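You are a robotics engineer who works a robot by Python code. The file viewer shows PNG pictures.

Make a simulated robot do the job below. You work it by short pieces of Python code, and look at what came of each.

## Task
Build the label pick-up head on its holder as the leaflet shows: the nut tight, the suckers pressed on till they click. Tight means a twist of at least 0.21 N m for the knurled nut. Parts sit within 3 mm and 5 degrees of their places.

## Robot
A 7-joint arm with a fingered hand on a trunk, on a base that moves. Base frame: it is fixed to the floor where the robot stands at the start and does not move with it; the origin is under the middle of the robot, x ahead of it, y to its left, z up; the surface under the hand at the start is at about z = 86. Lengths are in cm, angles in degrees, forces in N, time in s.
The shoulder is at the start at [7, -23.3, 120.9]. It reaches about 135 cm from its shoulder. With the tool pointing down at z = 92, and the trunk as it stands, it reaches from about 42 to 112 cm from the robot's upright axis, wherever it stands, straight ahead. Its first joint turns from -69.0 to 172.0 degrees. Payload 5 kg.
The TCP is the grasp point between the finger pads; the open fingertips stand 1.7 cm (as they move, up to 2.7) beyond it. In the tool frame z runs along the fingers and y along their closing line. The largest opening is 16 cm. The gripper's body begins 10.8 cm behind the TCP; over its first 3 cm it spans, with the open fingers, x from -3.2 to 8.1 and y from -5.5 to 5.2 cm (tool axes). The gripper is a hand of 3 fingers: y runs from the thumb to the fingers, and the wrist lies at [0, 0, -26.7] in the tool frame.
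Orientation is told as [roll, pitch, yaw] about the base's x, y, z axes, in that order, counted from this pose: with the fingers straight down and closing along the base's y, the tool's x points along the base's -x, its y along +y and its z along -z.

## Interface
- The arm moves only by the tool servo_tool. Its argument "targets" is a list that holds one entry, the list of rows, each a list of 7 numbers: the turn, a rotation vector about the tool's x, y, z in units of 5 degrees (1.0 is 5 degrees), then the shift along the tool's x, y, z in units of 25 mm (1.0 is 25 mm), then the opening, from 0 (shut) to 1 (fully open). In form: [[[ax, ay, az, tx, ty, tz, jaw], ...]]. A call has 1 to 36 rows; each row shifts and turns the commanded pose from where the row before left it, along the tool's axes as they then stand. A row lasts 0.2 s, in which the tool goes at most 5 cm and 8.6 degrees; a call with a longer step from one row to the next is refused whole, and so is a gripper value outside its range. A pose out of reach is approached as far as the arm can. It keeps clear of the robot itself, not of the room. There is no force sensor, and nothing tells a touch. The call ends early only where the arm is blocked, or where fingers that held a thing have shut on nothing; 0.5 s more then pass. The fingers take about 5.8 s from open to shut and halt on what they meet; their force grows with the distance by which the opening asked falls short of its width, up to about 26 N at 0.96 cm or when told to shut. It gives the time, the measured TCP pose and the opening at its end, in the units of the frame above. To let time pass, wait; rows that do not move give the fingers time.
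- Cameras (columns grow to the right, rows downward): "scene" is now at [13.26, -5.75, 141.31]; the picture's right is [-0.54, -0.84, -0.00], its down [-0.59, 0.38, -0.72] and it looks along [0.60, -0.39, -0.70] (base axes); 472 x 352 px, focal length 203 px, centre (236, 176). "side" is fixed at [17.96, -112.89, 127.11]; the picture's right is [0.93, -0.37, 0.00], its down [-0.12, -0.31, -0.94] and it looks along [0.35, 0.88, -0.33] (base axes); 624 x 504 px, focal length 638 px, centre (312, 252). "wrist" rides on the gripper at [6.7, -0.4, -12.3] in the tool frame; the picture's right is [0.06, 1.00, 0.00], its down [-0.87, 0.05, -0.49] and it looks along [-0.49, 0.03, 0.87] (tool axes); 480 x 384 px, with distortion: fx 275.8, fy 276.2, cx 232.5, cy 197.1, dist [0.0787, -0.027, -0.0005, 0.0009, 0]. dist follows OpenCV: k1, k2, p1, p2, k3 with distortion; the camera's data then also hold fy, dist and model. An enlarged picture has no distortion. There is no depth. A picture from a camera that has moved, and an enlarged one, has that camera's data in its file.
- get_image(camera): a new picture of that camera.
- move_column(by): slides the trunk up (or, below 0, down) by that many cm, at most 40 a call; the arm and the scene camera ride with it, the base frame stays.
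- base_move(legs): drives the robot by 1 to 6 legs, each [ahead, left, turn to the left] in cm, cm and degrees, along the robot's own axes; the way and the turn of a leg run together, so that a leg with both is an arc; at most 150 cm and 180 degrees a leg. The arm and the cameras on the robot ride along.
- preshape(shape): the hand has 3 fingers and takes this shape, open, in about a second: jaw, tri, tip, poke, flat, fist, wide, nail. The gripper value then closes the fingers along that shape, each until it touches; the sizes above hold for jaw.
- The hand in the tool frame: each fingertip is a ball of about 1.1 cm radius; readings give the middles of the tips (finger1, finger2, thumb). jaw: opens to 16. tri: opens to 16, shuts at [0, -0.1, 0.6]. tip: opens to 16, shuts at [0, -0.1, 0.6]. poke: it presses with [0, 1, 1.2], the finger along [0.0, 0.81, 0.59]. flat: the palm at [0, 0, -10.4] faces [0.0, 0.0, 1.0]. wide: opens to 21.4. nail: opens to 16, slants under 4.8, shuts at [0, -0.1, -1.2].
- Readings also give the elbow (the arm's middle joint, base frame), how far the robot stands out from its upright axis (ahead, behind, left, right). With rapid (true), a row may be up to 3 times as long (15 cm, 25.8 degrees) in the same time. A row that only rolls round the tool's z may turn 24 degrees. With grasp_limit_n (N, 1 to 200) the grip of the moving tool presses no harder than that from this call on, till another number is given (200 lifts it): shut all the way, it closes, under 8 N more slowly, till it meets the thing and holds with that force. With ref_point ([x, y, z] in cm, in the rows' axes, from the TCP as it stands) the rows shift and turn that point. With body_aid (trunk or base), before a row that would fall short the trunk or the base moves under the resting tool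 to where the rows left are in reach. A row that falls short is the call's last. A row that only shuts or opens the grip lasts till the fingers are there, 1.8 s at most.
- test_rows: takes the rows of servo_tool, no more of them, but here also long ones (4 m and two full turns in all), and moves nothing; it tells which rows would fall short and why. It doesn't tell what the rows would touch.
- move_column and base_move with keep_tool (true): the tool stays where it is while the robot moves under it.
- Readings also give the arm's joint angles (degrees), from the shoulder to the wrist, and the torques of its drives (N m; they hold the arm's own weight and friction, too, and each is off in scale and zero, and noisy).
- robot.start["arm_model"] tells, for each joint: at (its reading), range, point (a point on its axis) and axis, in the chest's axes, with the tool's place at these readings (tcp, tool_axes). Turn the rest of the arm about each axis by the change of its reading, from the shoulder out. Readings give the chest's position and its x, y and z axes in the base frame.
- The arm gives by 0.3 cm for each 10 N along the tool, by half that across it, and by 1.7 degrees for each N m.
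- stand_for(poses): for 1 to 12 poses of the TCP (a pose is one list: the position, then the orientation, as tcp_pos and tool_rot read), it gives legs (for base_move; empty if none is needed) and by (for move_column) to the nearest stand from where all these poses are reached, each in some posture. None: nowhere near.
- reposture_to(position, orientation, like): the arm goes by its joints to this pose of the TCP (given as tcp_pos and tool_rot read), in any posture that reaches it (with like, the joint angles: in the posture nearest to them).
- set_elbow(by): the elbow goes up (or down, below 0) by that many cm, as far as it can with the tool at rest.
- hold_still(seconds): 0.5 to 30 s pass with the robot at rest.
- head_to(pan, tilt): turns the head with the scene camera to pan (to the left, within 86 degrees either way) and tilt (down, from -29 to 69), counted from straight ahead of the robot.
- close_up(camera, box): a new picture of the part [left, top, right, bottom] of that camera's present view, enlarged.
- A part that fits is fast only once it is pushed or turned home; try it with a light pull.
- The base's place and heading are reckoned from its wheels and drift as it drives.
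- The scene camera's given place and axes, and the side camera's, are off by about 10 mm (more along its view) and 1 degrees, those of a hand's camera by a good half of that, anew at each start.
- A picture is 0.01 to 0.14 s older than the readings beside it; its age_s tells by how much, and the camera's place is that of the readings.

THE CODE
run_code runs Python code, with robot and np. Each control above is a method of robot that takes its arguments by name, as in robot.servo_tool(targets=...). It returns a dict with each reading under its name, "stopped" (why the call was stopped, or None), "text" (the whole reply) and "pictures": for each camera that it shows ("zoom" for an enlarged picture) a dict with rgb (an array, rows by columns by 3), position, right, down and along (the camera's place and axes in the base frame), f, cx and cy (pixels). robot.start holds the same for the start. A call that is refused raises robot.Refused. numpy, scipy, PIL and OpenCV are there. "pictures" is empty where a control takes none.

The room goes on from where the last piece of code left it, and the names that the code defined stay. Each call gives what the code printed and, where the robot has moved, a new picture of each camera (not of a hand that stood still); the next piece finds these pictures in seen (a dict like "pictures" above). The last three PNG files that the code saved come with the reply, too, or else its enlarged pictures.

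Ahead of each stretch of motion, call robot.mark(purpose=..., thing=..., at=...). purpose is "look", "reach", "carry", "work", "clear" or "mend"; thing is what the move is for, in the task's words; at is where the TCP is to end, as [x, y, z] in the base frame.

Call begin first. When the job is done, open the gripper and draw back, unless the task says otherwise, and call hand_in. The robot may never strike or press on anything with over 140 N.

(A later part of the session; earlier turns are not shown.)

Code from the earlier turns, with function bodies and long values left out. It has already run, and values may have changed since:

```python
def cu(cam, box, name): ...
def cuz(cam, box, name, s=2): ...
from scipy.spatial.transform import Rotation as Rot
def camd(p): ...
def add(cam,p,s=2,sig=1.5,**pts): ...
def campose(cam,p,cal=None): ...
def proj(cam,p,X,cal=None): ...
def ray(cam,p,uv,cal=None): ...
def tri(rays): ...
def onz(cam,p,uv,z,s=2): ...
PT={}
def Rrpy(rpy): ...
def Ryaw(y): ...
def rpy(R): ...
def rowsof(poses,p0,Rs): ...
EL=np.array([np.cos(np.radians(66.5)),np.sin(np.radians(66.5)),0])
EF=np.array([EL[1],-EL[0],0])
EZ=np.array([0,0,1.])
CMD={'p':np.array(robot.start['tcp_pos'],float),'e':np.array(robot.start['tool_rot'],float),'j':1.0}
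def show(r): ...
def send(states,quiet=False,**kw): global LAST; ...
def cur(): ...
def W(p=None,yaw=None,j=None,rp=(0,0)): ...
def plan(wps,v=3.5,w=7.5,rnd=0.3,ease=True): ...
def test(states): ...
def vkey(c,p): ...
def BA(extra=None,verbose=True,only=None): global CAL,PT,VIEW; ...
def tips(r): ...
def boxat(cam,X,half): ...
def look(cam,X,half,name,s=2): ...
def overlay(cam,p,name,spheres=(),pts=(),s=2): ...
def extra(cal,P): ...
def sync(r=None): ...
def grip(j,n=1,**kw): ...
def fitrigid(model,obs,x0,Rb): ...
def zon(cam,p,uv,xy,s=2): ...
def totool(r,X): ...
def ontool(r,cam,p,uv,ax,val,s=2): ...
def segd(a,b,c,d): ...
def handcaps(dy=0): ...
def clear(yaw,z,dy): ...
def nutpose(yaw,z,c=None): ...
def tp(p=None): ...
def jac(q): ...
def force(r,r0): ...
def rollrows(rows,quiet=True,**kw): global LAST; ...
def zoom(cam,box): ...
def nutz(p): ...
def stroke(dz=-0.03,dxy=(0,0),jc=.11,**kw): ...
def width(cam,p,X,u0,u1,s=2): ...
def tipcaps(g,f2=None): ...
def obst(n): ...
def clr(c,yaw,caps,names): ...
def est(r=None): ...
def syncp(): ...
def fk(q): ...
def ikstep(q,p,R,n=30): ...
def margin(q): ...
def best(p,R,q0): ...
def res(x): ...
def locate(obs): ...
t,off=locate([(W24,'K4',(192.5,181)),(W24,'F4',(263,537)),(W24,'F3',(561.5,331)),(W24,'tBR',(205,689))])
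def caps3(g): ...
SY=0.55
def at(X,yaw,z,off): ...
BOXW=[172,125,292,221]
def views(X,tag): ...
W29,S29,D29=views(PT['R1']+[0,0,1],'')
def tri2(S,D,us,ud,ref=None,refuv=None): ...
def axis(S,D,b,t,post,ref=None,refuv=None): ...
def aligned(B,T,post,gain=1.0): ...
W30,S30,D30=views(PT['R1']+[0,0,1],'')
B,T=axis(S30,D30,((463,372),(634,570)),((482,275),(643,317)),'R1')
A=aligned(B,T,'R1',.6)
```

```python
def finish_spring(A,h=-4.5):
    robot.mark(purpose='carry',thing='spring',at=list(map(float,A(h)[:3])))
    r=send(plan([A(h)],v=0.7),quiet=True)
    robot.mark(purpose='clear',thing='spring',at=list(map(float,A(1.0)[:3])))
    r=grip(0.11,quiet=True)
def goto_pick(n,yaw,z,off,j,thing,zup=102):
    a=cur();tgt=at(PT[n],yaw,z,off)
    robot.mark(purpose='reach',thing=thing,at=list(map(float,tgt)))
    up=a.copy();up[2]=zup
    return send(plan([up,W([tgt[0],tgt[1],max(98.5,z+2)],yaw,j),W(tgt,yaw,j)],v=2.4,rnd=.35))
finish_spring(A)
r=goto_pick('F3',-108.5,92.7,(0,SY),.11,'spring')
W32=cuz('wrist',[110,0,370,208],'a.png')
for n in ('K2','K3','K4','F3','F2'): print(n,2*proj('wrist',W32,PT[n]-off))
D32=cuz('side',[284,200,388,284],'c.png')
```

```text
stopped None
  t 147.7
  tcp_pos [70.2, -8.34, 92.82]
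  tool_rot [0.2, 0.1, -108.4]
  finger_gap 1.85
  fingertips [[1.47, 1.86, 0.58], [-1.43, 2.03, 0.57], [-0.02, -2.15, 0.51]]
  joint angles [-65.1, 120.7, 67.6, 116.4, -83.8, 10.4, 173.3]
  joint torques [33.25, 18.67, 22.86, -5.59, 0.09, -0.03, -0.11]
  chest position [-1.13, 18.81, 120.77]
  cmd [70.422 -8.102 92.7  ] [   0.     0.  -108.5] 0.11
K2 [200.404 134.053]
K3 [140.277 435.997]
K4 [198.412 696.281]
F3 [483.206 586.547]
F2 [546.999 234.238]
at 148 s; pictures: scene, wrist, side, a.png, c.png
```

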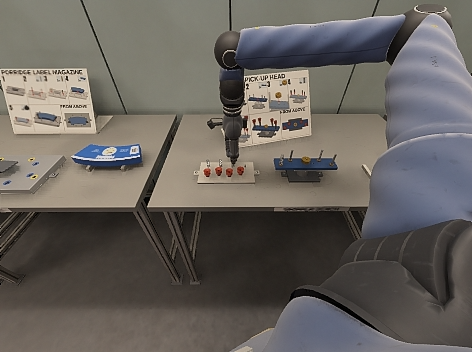

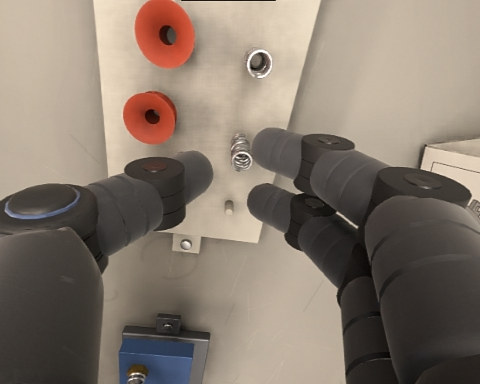

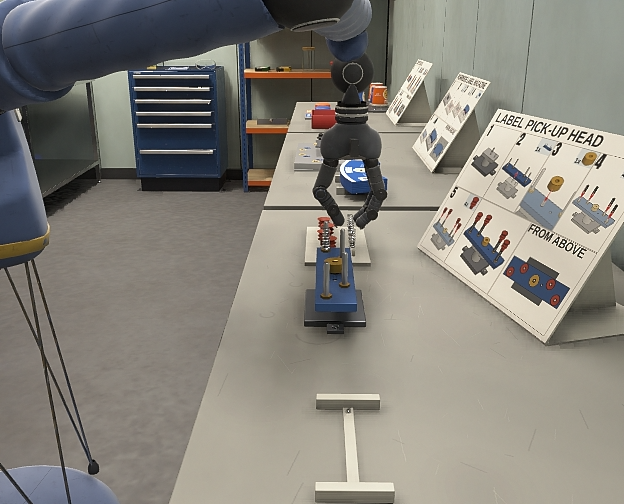

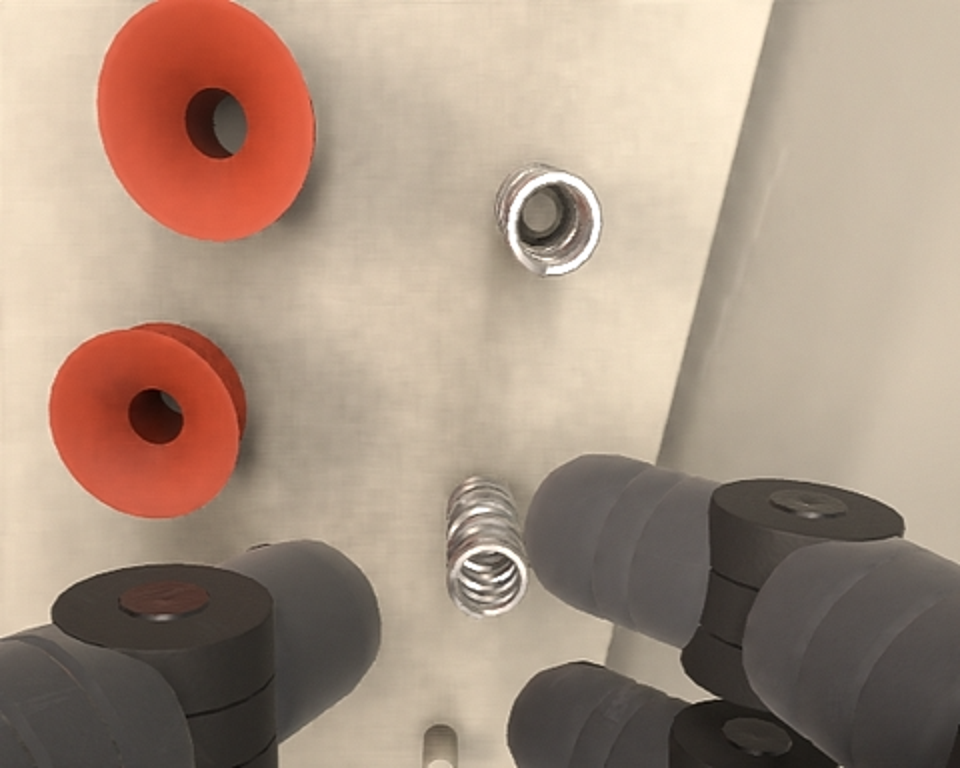

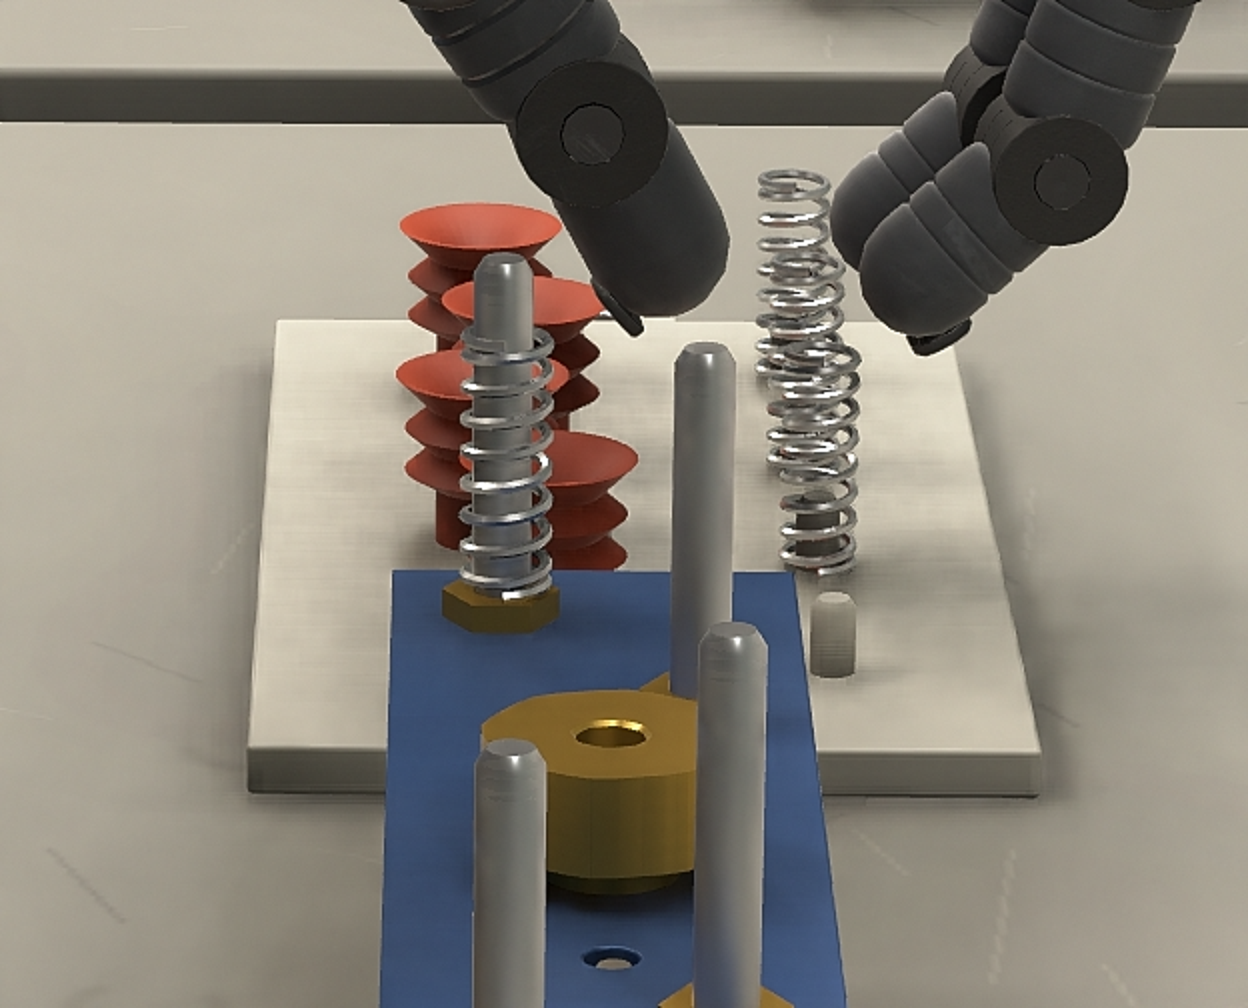

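```python
t,off=locate([(W32,'K3',(144,423)),(W32,'F3',(488,580)),(W32,'F2',(555,222))]);print(t)
CMD['p']=t['tcp_pos'].copy()
SY=0.68
g=at(PT['F3'],-100,89.95,(0,SY))
st=plan([W(g+[0,0,2.0],-100,.105),W(g,-100,.10)],v=0.8);print(test(st))
robot.mark(purpose='reach',thing='spring',at=list(map(float,g)))
r=send(st)
W33=cuz('wrist',BOXW,'a.png')
```

```text
offset [ 0.079  0.118 -0.057] res [-0.1  3.   1.  -2.2 -0.7 -0.8]
{'tcp_pos': array([70.37 , -8.158, 92.708]), 'tool_rot': array([   0.208,    0.274, -108.468])}
every row is in reach
fingertips at the last pose, as now bent (base frame): [[72.3, -7.2, 89.4], [71.9, -10.2, 89.4], [68.1, -8.0, 89.5]]
  stopped None
  t 149.9
  tcp_pos [70.12, -8.23, 89.99]
  tool_rot [0.2, -0.1, -99.9]
  finger_gap 1.7
  fingertips [[1.47, 1.86, 0.58], [-1.45, 1.91, 0.62], [-0.05, -1.99, 0.51]]
  joint angles [-56.7, 124.1, 51.8, 117.0, -73.5, 11.2, 166.3]
  joint torques [33.82, 23.89, 21.76, -6.24, -0.04, -0.03, -0.12]
  chest position [-1.1, 18.87, 120.73]
  cmd [70.273 -8.158 89.95 ] [   0.    0. -100.] 0.1
at 150 s; pictures: scene, wrist, side, a.png
```

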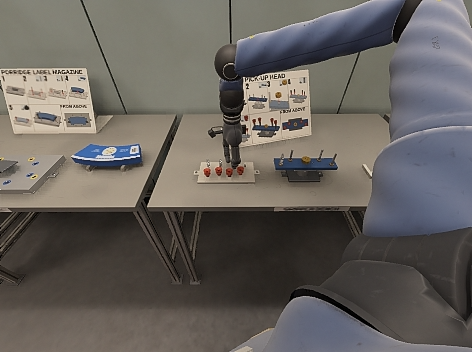

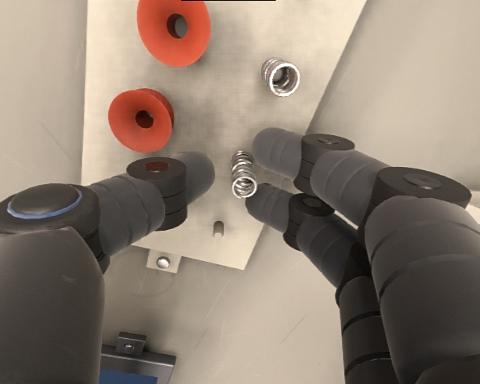

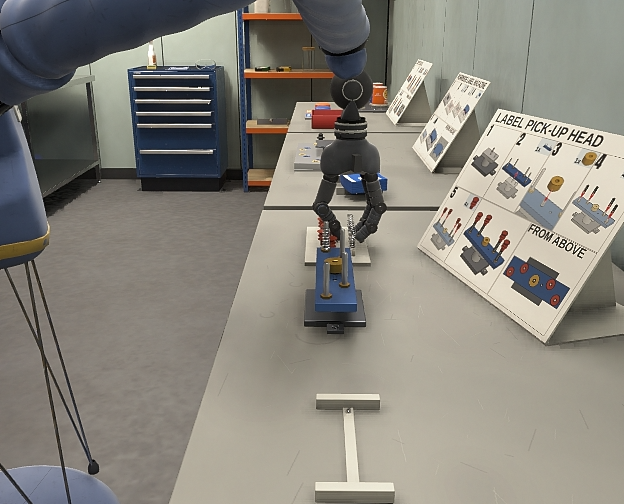

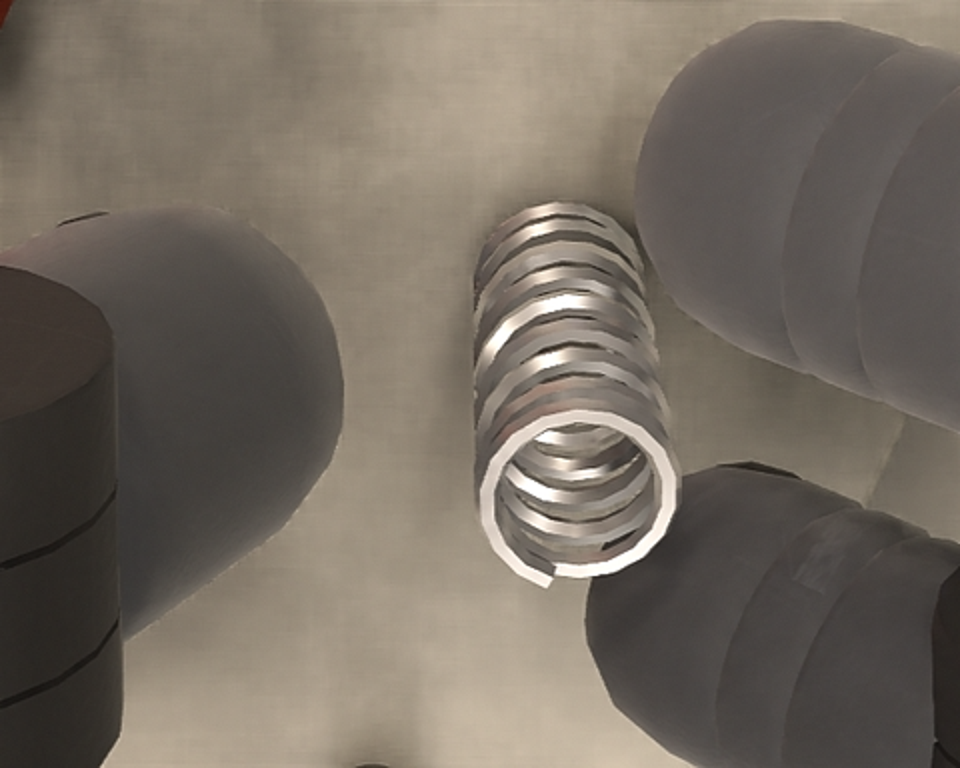

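```python
def pick_carry(post,yaw,z,offs,thing,dtool=(0,0),N=4,lift=2.0,zup=102.6):
    p=CMD['p']+Rrpy(CMD['e'])@np.array([*dtool,0])
    st=([W(p,j=CMD['j']-.025)] if np.any(dtool) else [])+[W(p,j=0.0)]
    r=send(st,quiet=True,grasp_limit_n=N);print(r['fingertips'],r['finger_gap'])
    if r['stopped']: return r
    tgt=at(PT[post],yaw,z,offs)
    robot.mark(purpose='carry',thing=thing,at=list(map(float,tgt)))
    a=CMD['p'].copy()
    pre=[W(a+[0,0,h]) for h in (.25,.7,1.3,lift)]
    CMD['p']=a+[0,0,lift]
    st=plan([W([a[0]-.7,a[1]-.7,zup]),W([tgt[0],tgt[1],zup],yaw),W(tgt,yaw)],v=2.3,rnd=.5)
    CMD['p']=a
    return send(pre+st)
r=pick_carry('R3',-100,100.7,(0,0.6),'spring',dtool=(-.08,0))
Wa,Sa,Da=views(PT['R3']+[0,0,1],'')
def preds(n,S,D,hs=(0,.55,4.05)):
    for cam,p in (('scene',S),('side',D)): print(cam,[np.round(2*proj(cam,p,PT[n]+[0,0,h]),1).tolist() for h in hs],'scL',2*proj(cam,p,PT['scL']),'scR',2*proj(cam,p,PT['scR']))
preds('R3',Sa,Da)
```

```text
[[1.48, 1.04, 0.63], [-1.5, 0.98, 0.6], [0.0, -1.09, 0.41]] 0.02
  stopped None
  t 157.1
  tcp_pos [54.45, -37.52, 100.65]
  tool_rot [0.1, 0.0, -99.9]
  finger_gap 0.02
  fingertips [[1.47, 0.92, 0.66], [-1.52, 0.81, 0.56], [0.06, -0.96, 0.43]]
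  joint angles [12.7, 121.0, -18.8, 122.8, -69.4, 22.5, 138.0]
  joint torques [10.13, 60.43, 20.2, -9.85, -0.12, -0.16, -0.05]
  chest position [-1.25, 18.54, 120.7]
  cmd [ 54.46  -37.224 100.7  ] [   0.    0. -100.] 0.0
scene [[457.4, 384.6], [462.6, 369.8], [496.8, 271.7]] scL [ -6.631 667.112] scR [431.755 665.101]
side [[624.3, 581.7], [625.1, 536.9], [630.3, 247.2]] scL [484.712 994.009] scR [ 507.875 1460.018]
at 157 s; pictures: scene, wrist, side, a.png, b.png, c.png
```

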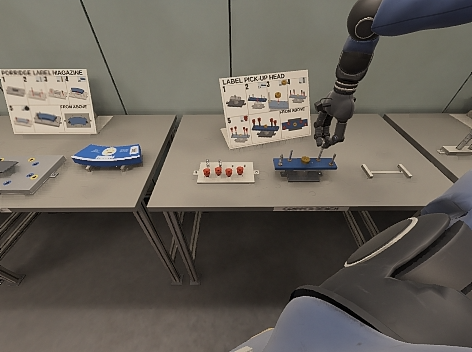

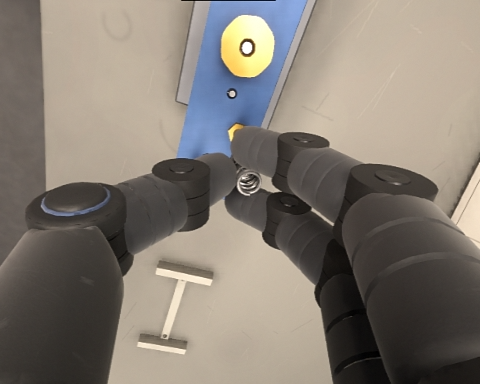

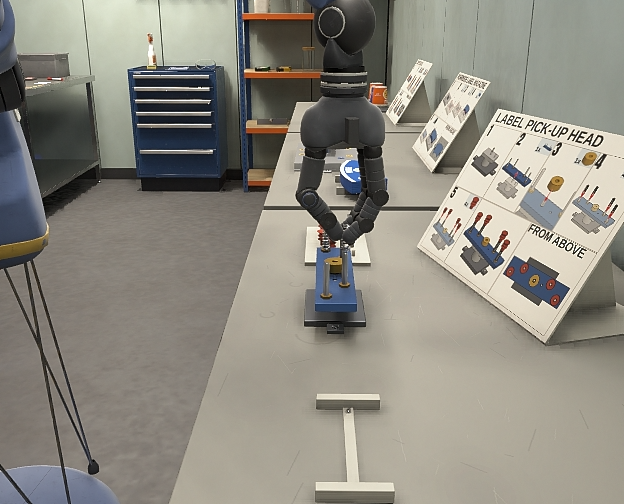

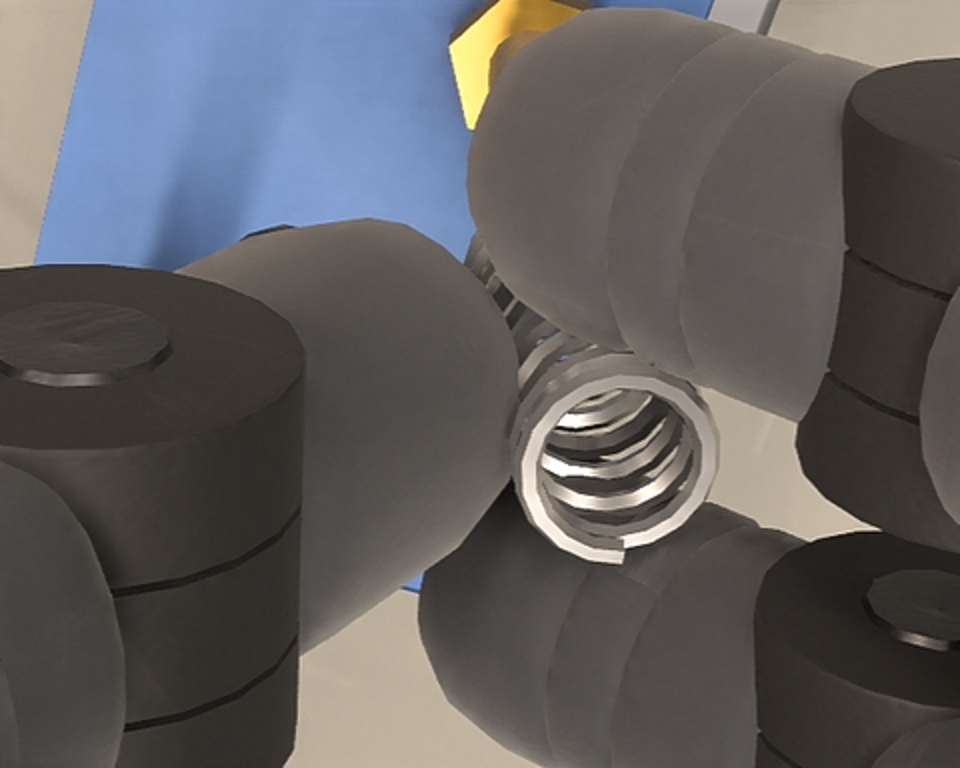

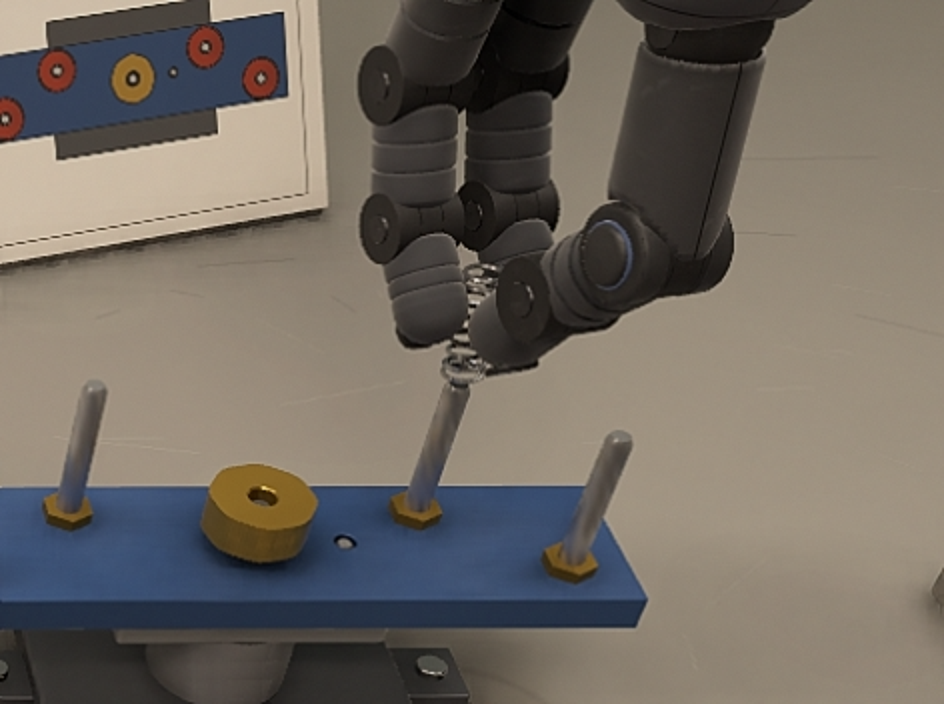

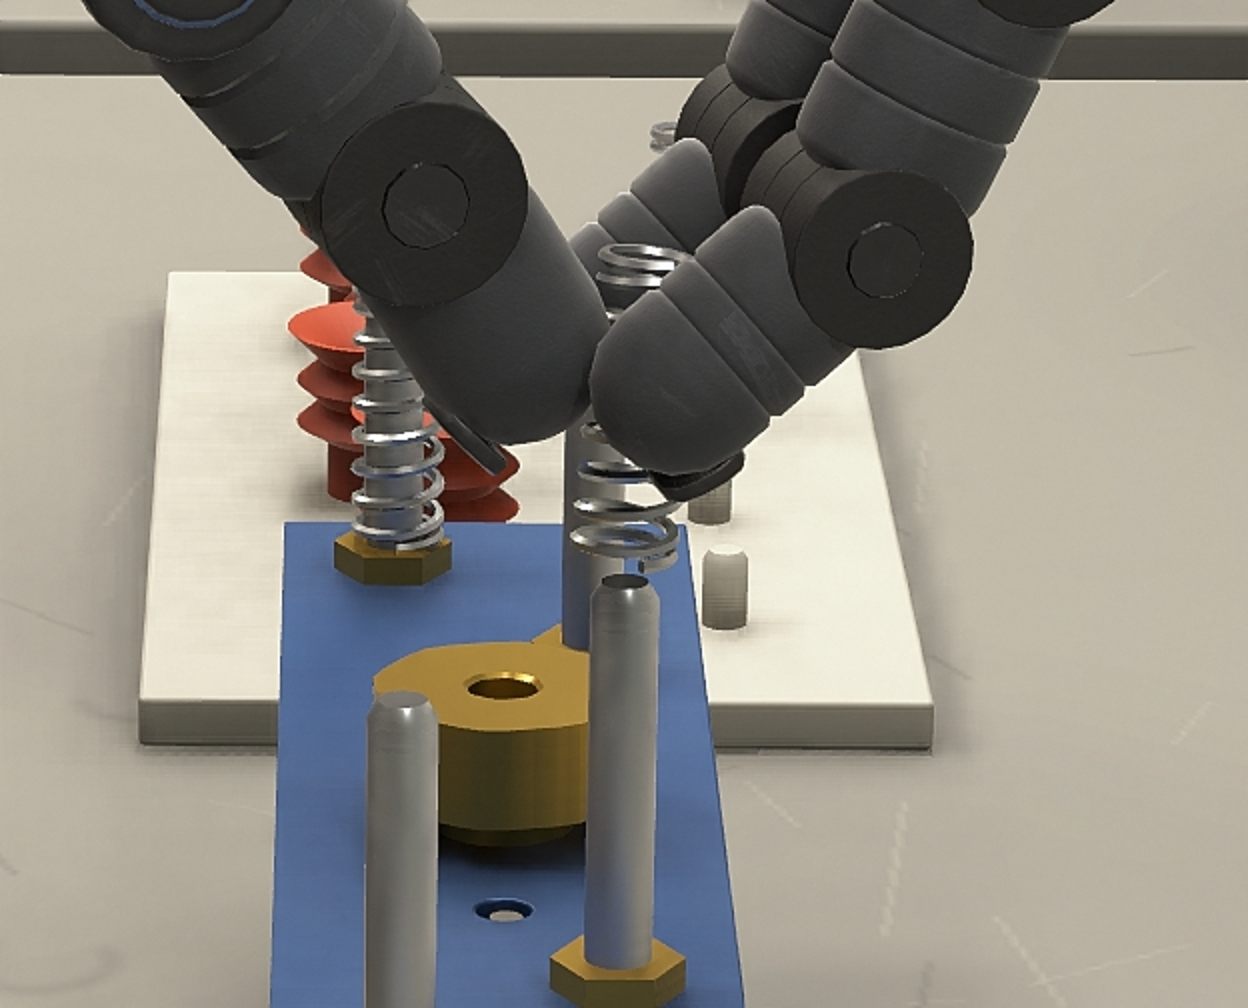

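```python
B,T=axis(Sa,Da,((462,372),(625,551)),((485,274),(651,258)),'R3')
A=aligned(B,T,'R3',.9)
r=send(plan([A(0.1)],v=0.4,w=2))
Wa,Sa,Da=views(PT['R3']+[0,0,1],'')
```

```text
bottom EL -0.03 EF 0.02 z 0.41  err 0.03
top EL 0.21 EF 0.24 z 3.84  err 0.02
new rpy [  4.026   2.81  -99.901]
  stopped None
  t 158.2
  tcp_pos [54.02, -37.55, 100.36]
  tool_rot [3.9, 2.6, -99.8]
  finger_gap 0.02
  fingertips [[1.47, 0.92, 0.66], [-1.52, 0.81, 0.56], [0.06, -0.96, 0.43]]
  joint angles [19.8, 120.4, -24.9, 124.7, -66.5, 20.4, 137.8]
  joint torques [7.69, 59.46, 20.73, -10.04, 0.44, -0.11, 0.02]
  chest position [-1.3, 18.53, 120.7]
  cmd [ 54.219 -37.295 100.333] [  4.026   2.81  -99.901] 0.0
at 158 s; pictures: scene, wrist, side, a.png, b.png, c.png
```

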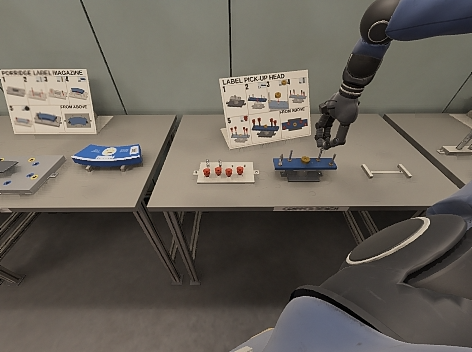

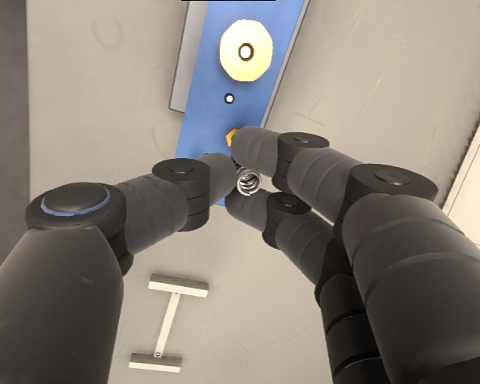

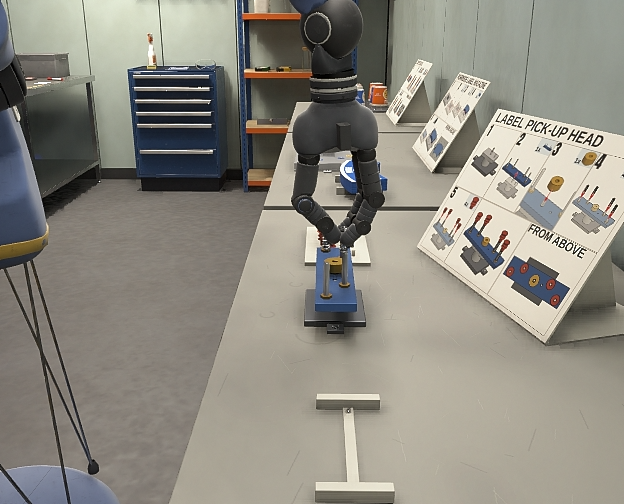

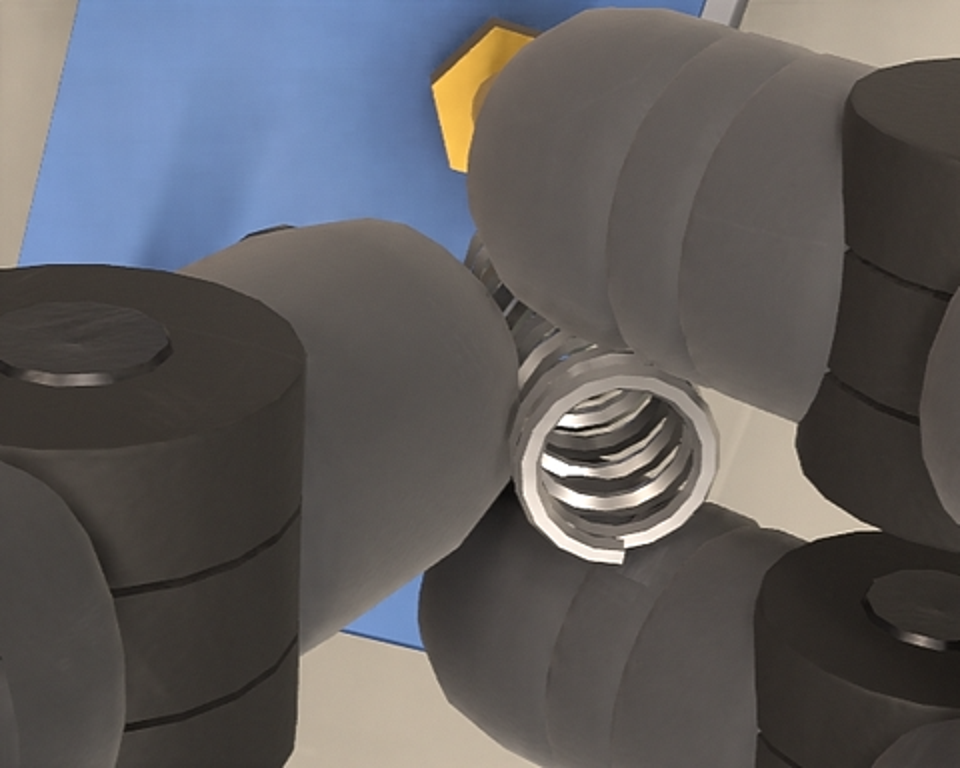

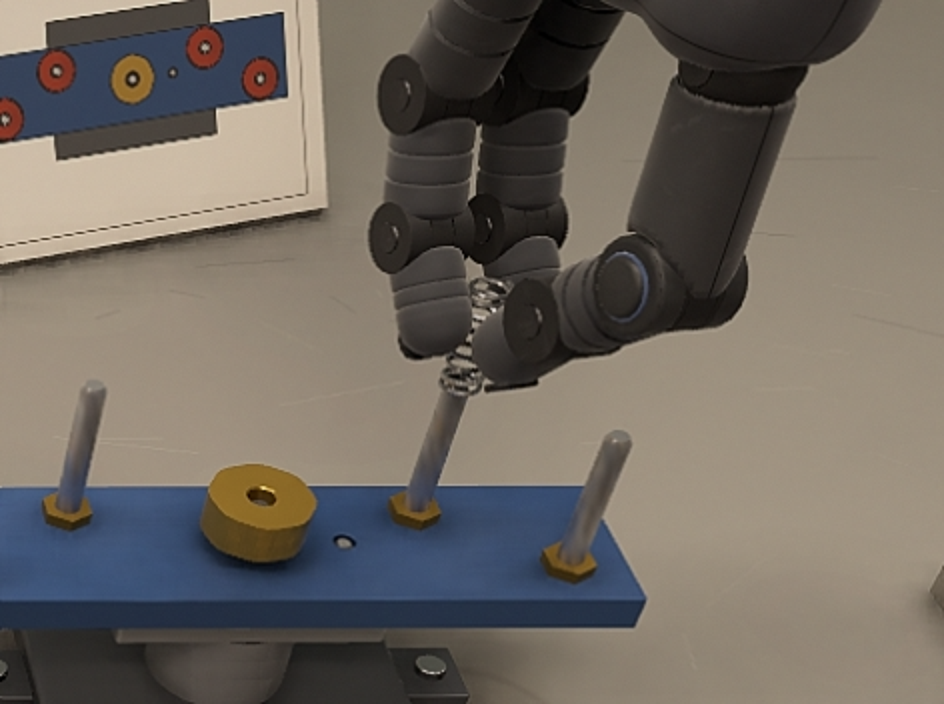

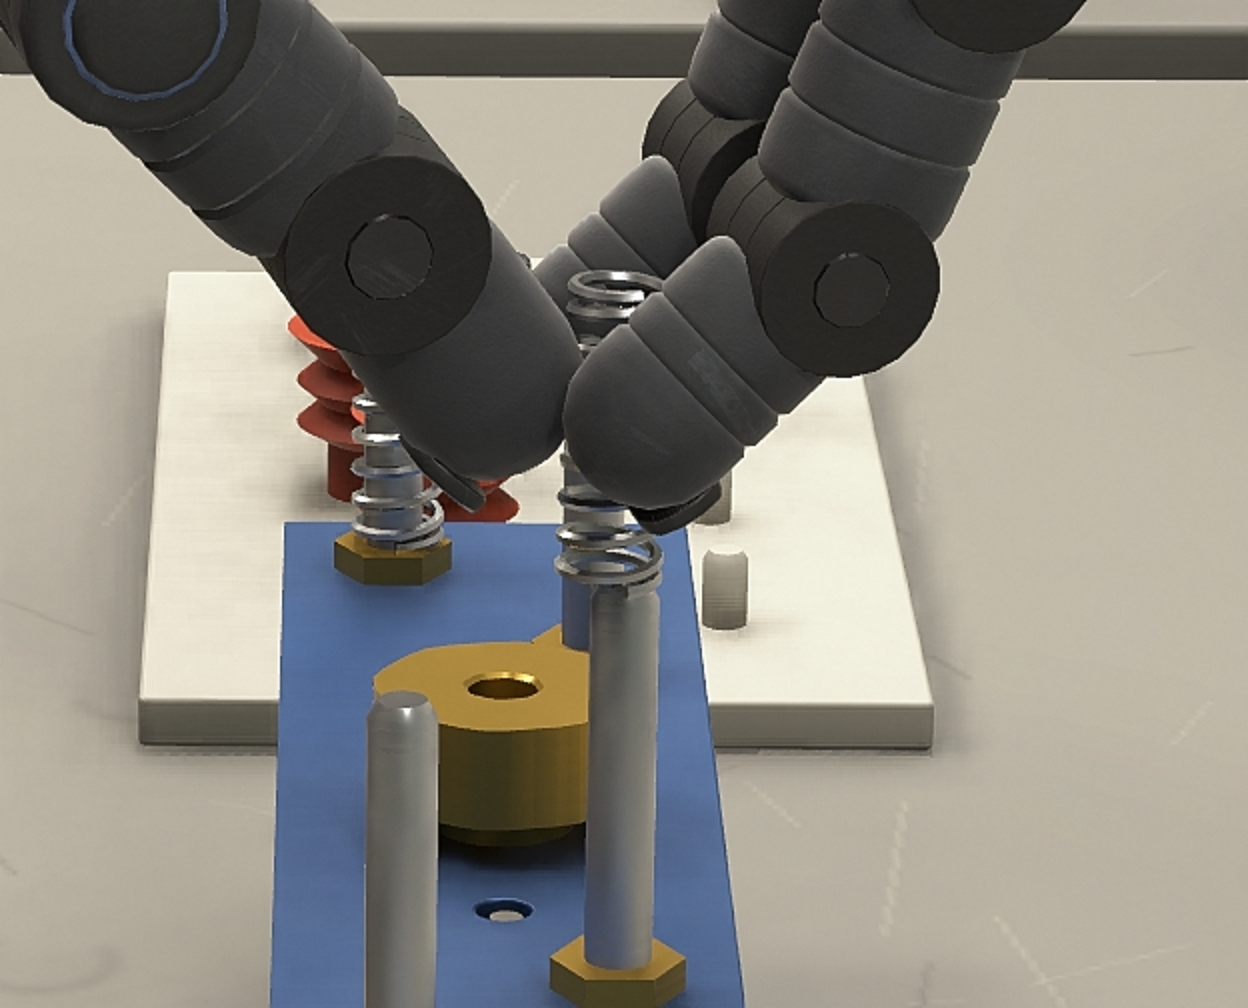

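```python
B,T=axis(Sa,Da,((461,383),(609,577)),((492,289),(620,285)),'R3','scR',(431,665))
A=aligned(B,T,'R3',.5)
r=send([A(0.12),A(0.08)]+[A(h) for h in (-0.1,-0.35,-0.7,-1.1,-1.5)])
Wa,Sa,Da=views(PT['R3']+[0,0,1],'')
```

```text
bottom EL -0.07 EF -0.15 z 0.12  err 0.04
top EL 0.02 EF -0.13 z 3.57  err 0.03
new rpy [  4.396   3.416 -99.881]
  stopped None
  t 159.8
  tcp_pos [54.38, -37.58, 98.77]
  tool_rot [4.5, 3.5, -99.8]
  finger_gap 0.02
  fingertips [[1.47, 0.92, 0.66], [-1.5, 0.66, 0.65], [0.06, -0.96, 0.43]]
  joint angles [20.8, 119.3, -27.0, 124.7, -65.2, 18.9, 137.6]
  joint torques [7.89, 59.07, 21.04, -8.74, 0.92, -0.2, -0.01]
  chest position [-1.3, 18.53, 120.7]
  cmd [ 54.361 -37.325  98.713] [  4.396   3.416 -99.881] 0.0
at 160 s; pictures: scene, wrist, side, a.png, b.png, c.png
```

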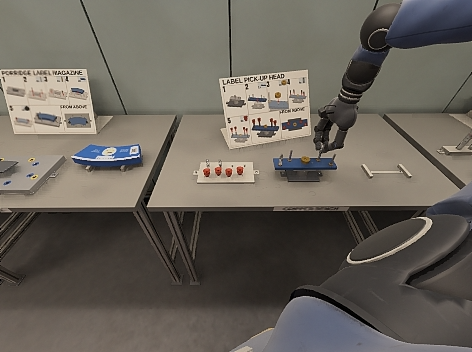

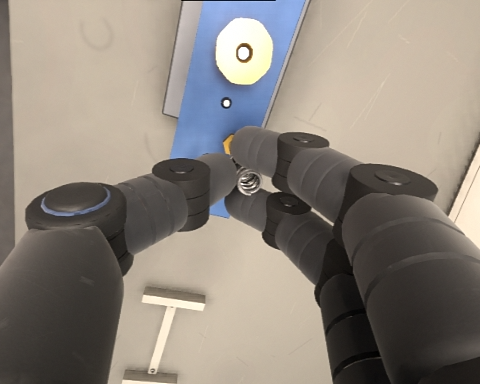

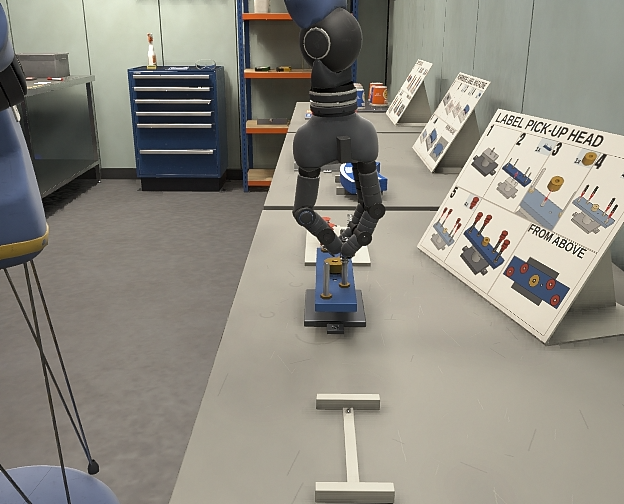

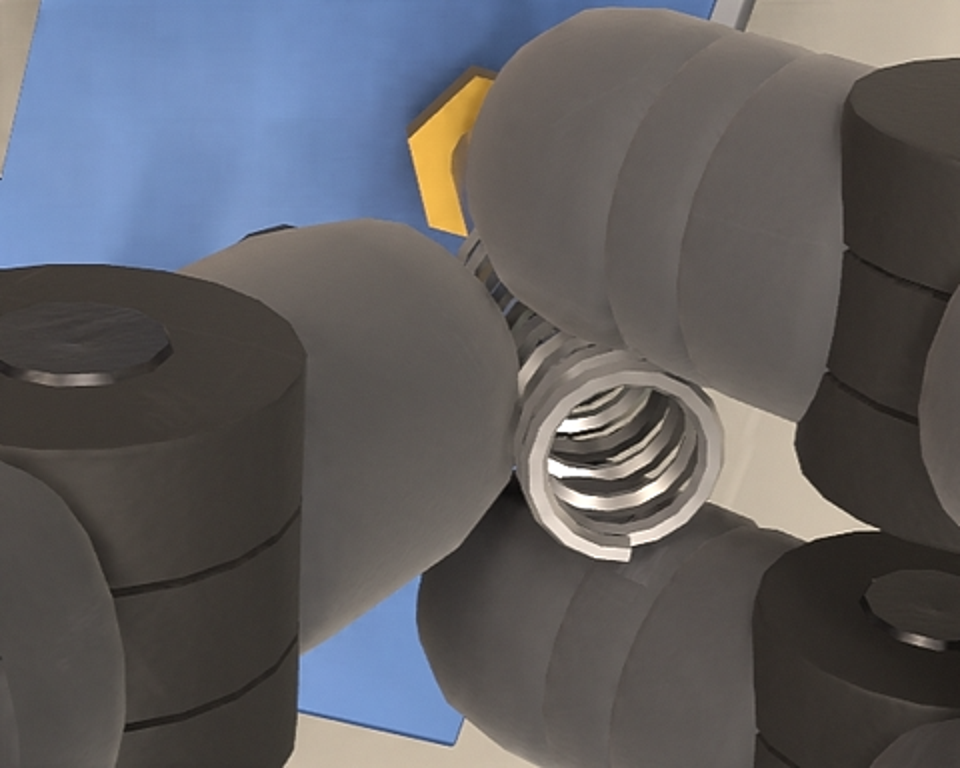

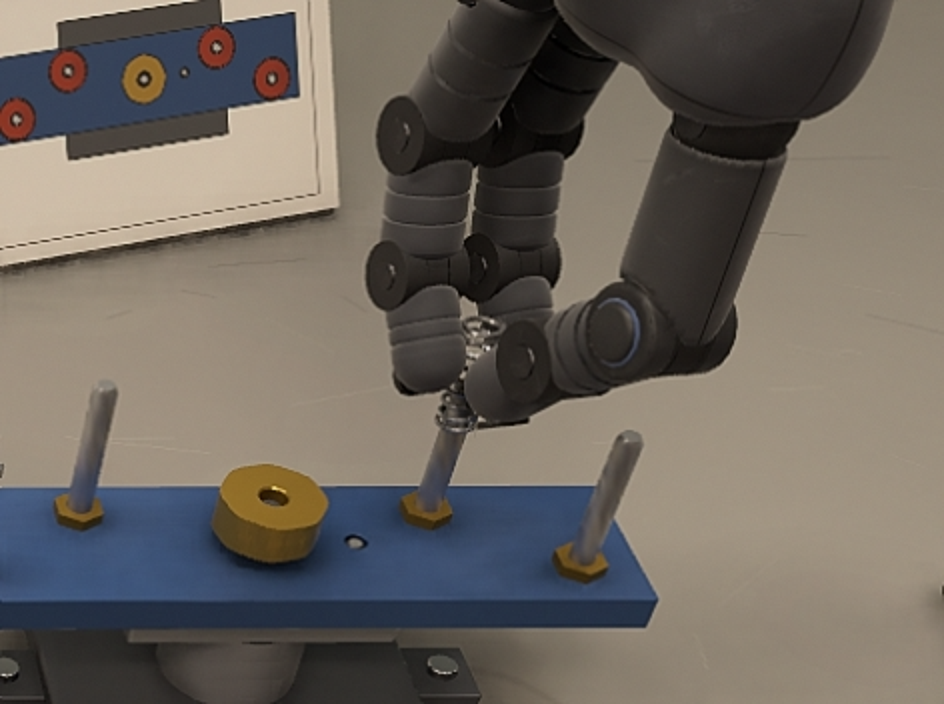

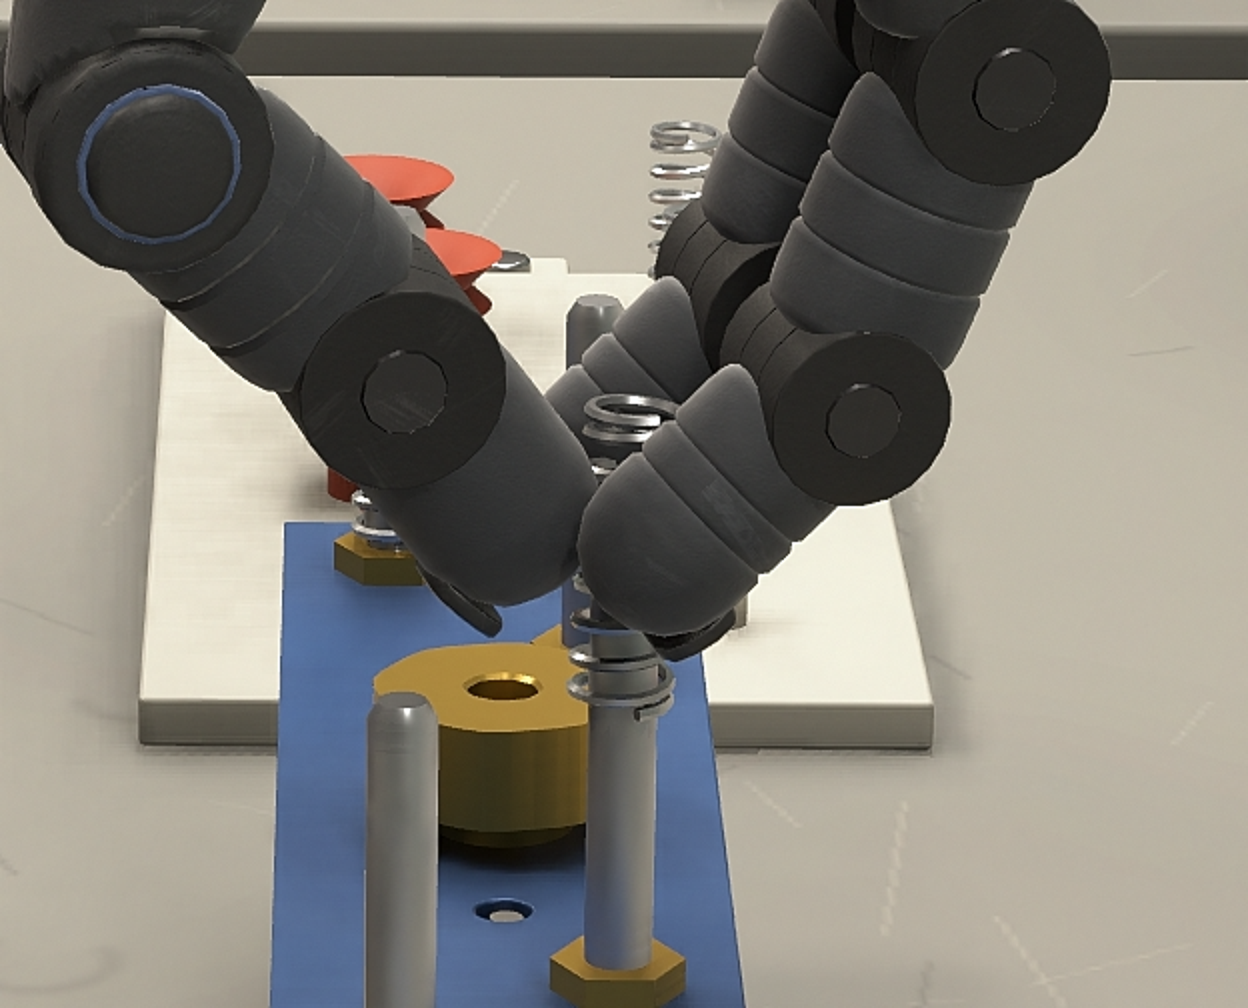

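```python
def finish_spring(A,h=-4.5):
    robot.mark(purpose='carry',thing='spring',at=list(map(float,A(h)[:3])))
    r=send(plan([A(h)],v=0.7),quiet=True)
    robot.mark(purpose='clear',thing='spring',at=list(map(float,A(1.0)[:3])))
    r=grip(0.10,quiet=True)
finish_spring(A)
r=goto_pick('F2',-81,92.7,(0,SY),.10,'spring',zup=103)
W32=cuz('wrist',[110,0,370,208],'a.png')
for n in ('K1','K2','K3','F2','F1'): print(n,2*proj('wrist',W32,PT[n]-off))
D32=cuz('side',[284,200,388,284],'c.png')
```

```text
stopped None
  t 167.7
  tcp_pos [72.14, -4.02, 92.75]
  tool_rot [0.1, -0.1, -81.2]
  finger_gap 1.71
  fingertips [[1.58, 1.87, 0.64], [-1.5, 1.78, 0.61], [0.07, -2.06, 0.47]]
  joint angles [-45.0, 136.7, 34.8, 115.8, -58.3, 18.9, 153.4]
  joint torques [36.02, 25.56, 19.92, -8.81, 0.17, -0.07, 0.02]
  chest position [-1.03, 18.91, 120.82]
  cmd [72.303 -3.802 92.7  ] [  0.   0. -81.] 0.1
K1 [388.762  29.394]
K2 [258.96  359.224]
K3 [ 84.245 549.586]
F2 [500.464 578.257]
F1 [725.054 294.235]
at 168 s; pictures: scene, wrist, side, a.png, c.png
```

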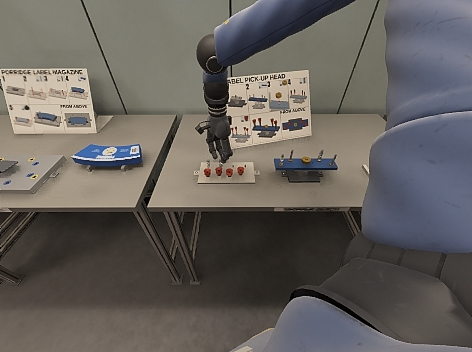

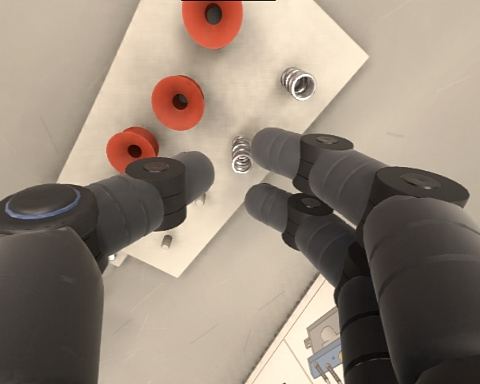

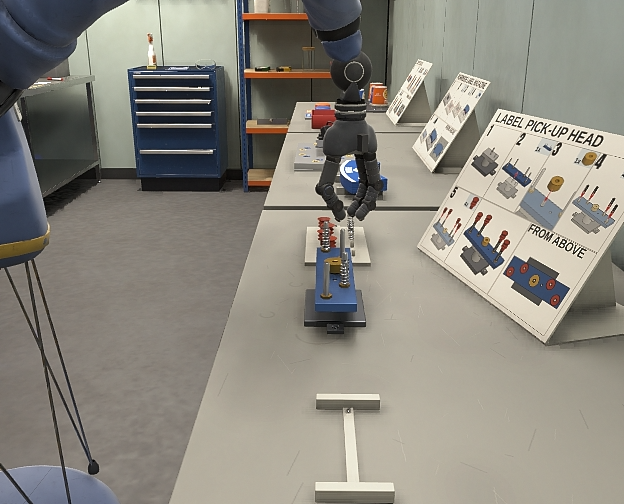

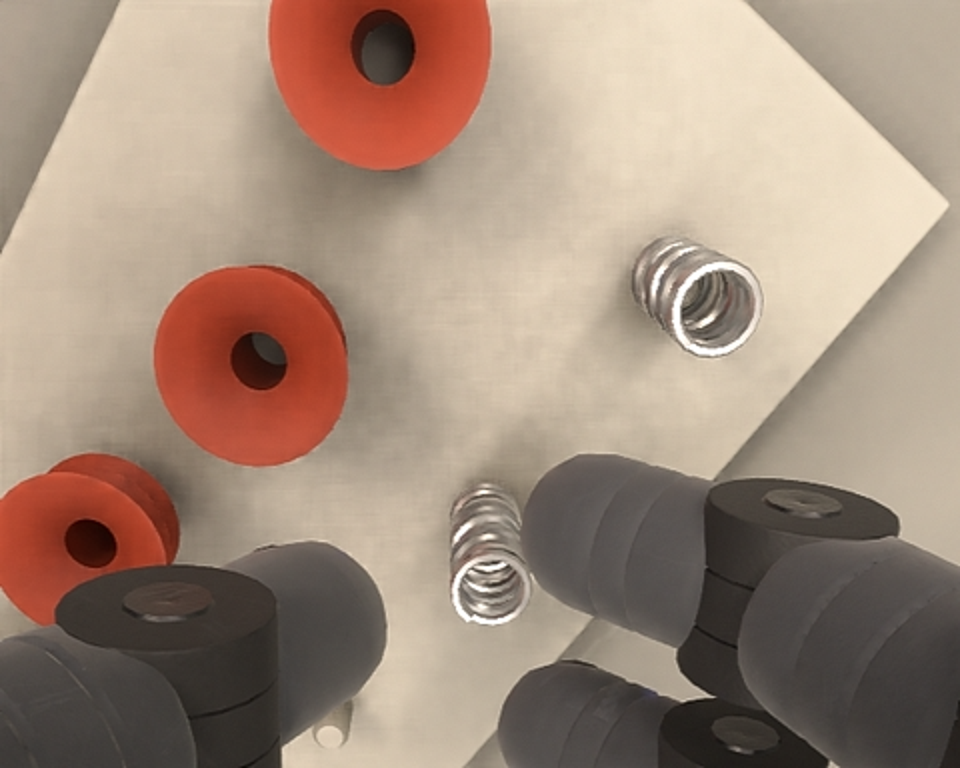

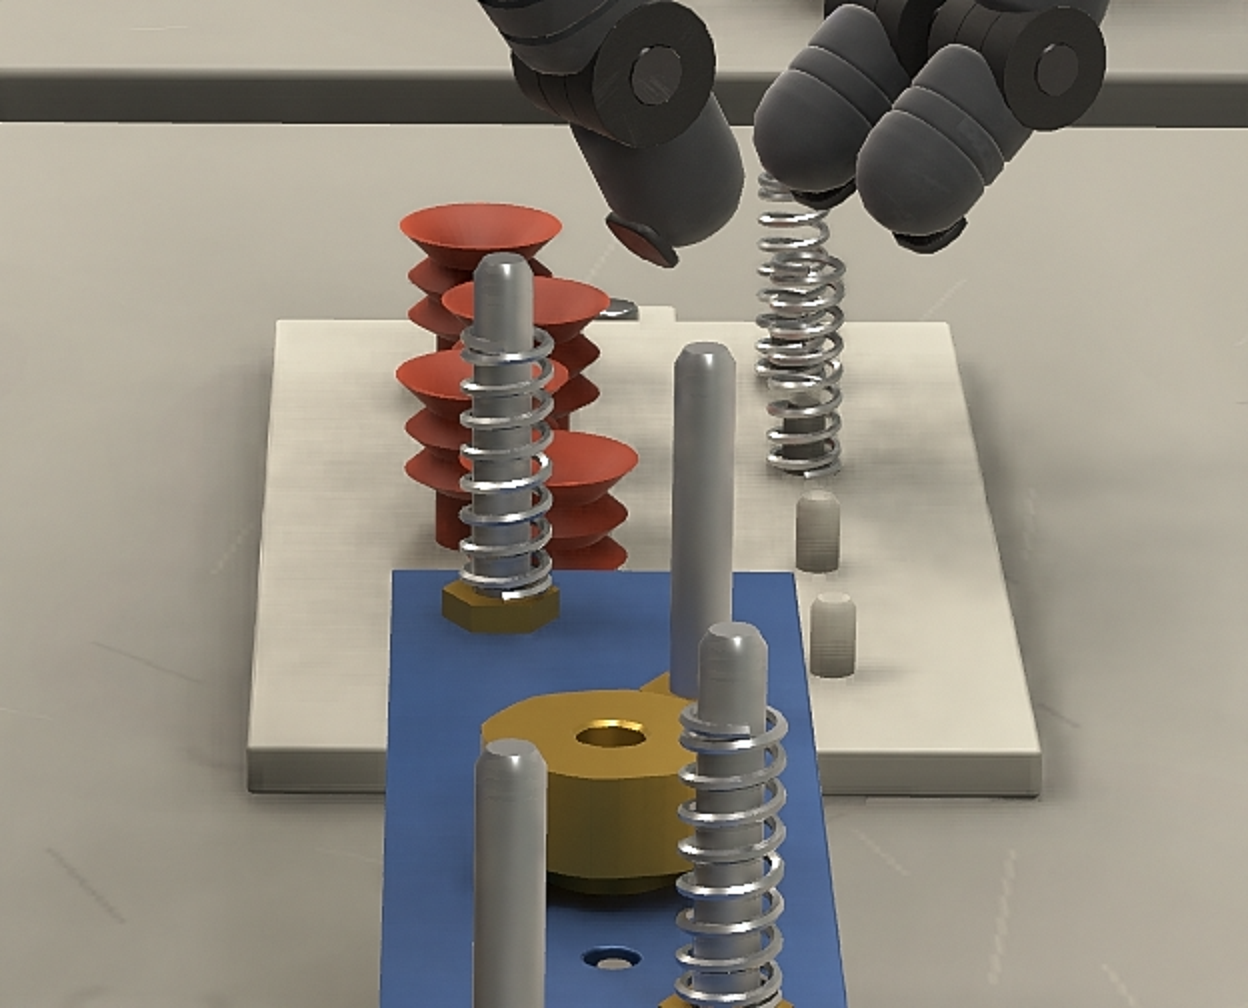

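```python
t,off=locate([(W32,'K2',(251,366)),(W32,'F2',(491,590)),(W32,'F1',(716,308)),(W32,'tBL',(949,204))]);print(t)
CMD['p']=t['tcp_pos'].copy()
g=at(PT['F2'],-81,89.98,(0.02,SY))
robot.mark(purpose='reach',thing='spring',at=list(map(float,g)))
r=send(plan([W(g+[0,0,2.0],-81),W(g,-81)],v=0.8))
W33=cuz('wrist',BOXW,'a.png')
```

```text
offset [ 0.172  0.285 -0.101] res [-0.3  4.2  1.2 -1.9 -0.9 -1.8  0.1 -0.6]
{'tcp_pos': array([72.333, -3.707, 92.644]), 'tool_rot': array([  0.134,  -0.075, -81.31 ])}
  stopped None
  t 169.3
  tcp_pos [72.17, -4.22, 89.98]
  tool_rot [0.2, 0.0, -81.2]
  finger_gap 1.71
  fingertips [[1.58, 1.87, 0.64], [-1.5, 1.78, 0.61], [0.07, -2.06, 0.47]]
  joint angles [-47.3, 136.7, 34.3, 115.7, -56.7, 16.7, 153.5]
  joint torques [35.58, 25.31, 19.09, -8.8, 0.07, -0.15, -0.01]
  chest position [-1.04, 18.91, 120.83]
  cmd [72.306 -3.822 89.98 ] [  0.   0. -81.] 0.1
at 169 s; pictures: scene, wrist, side, a.png
```

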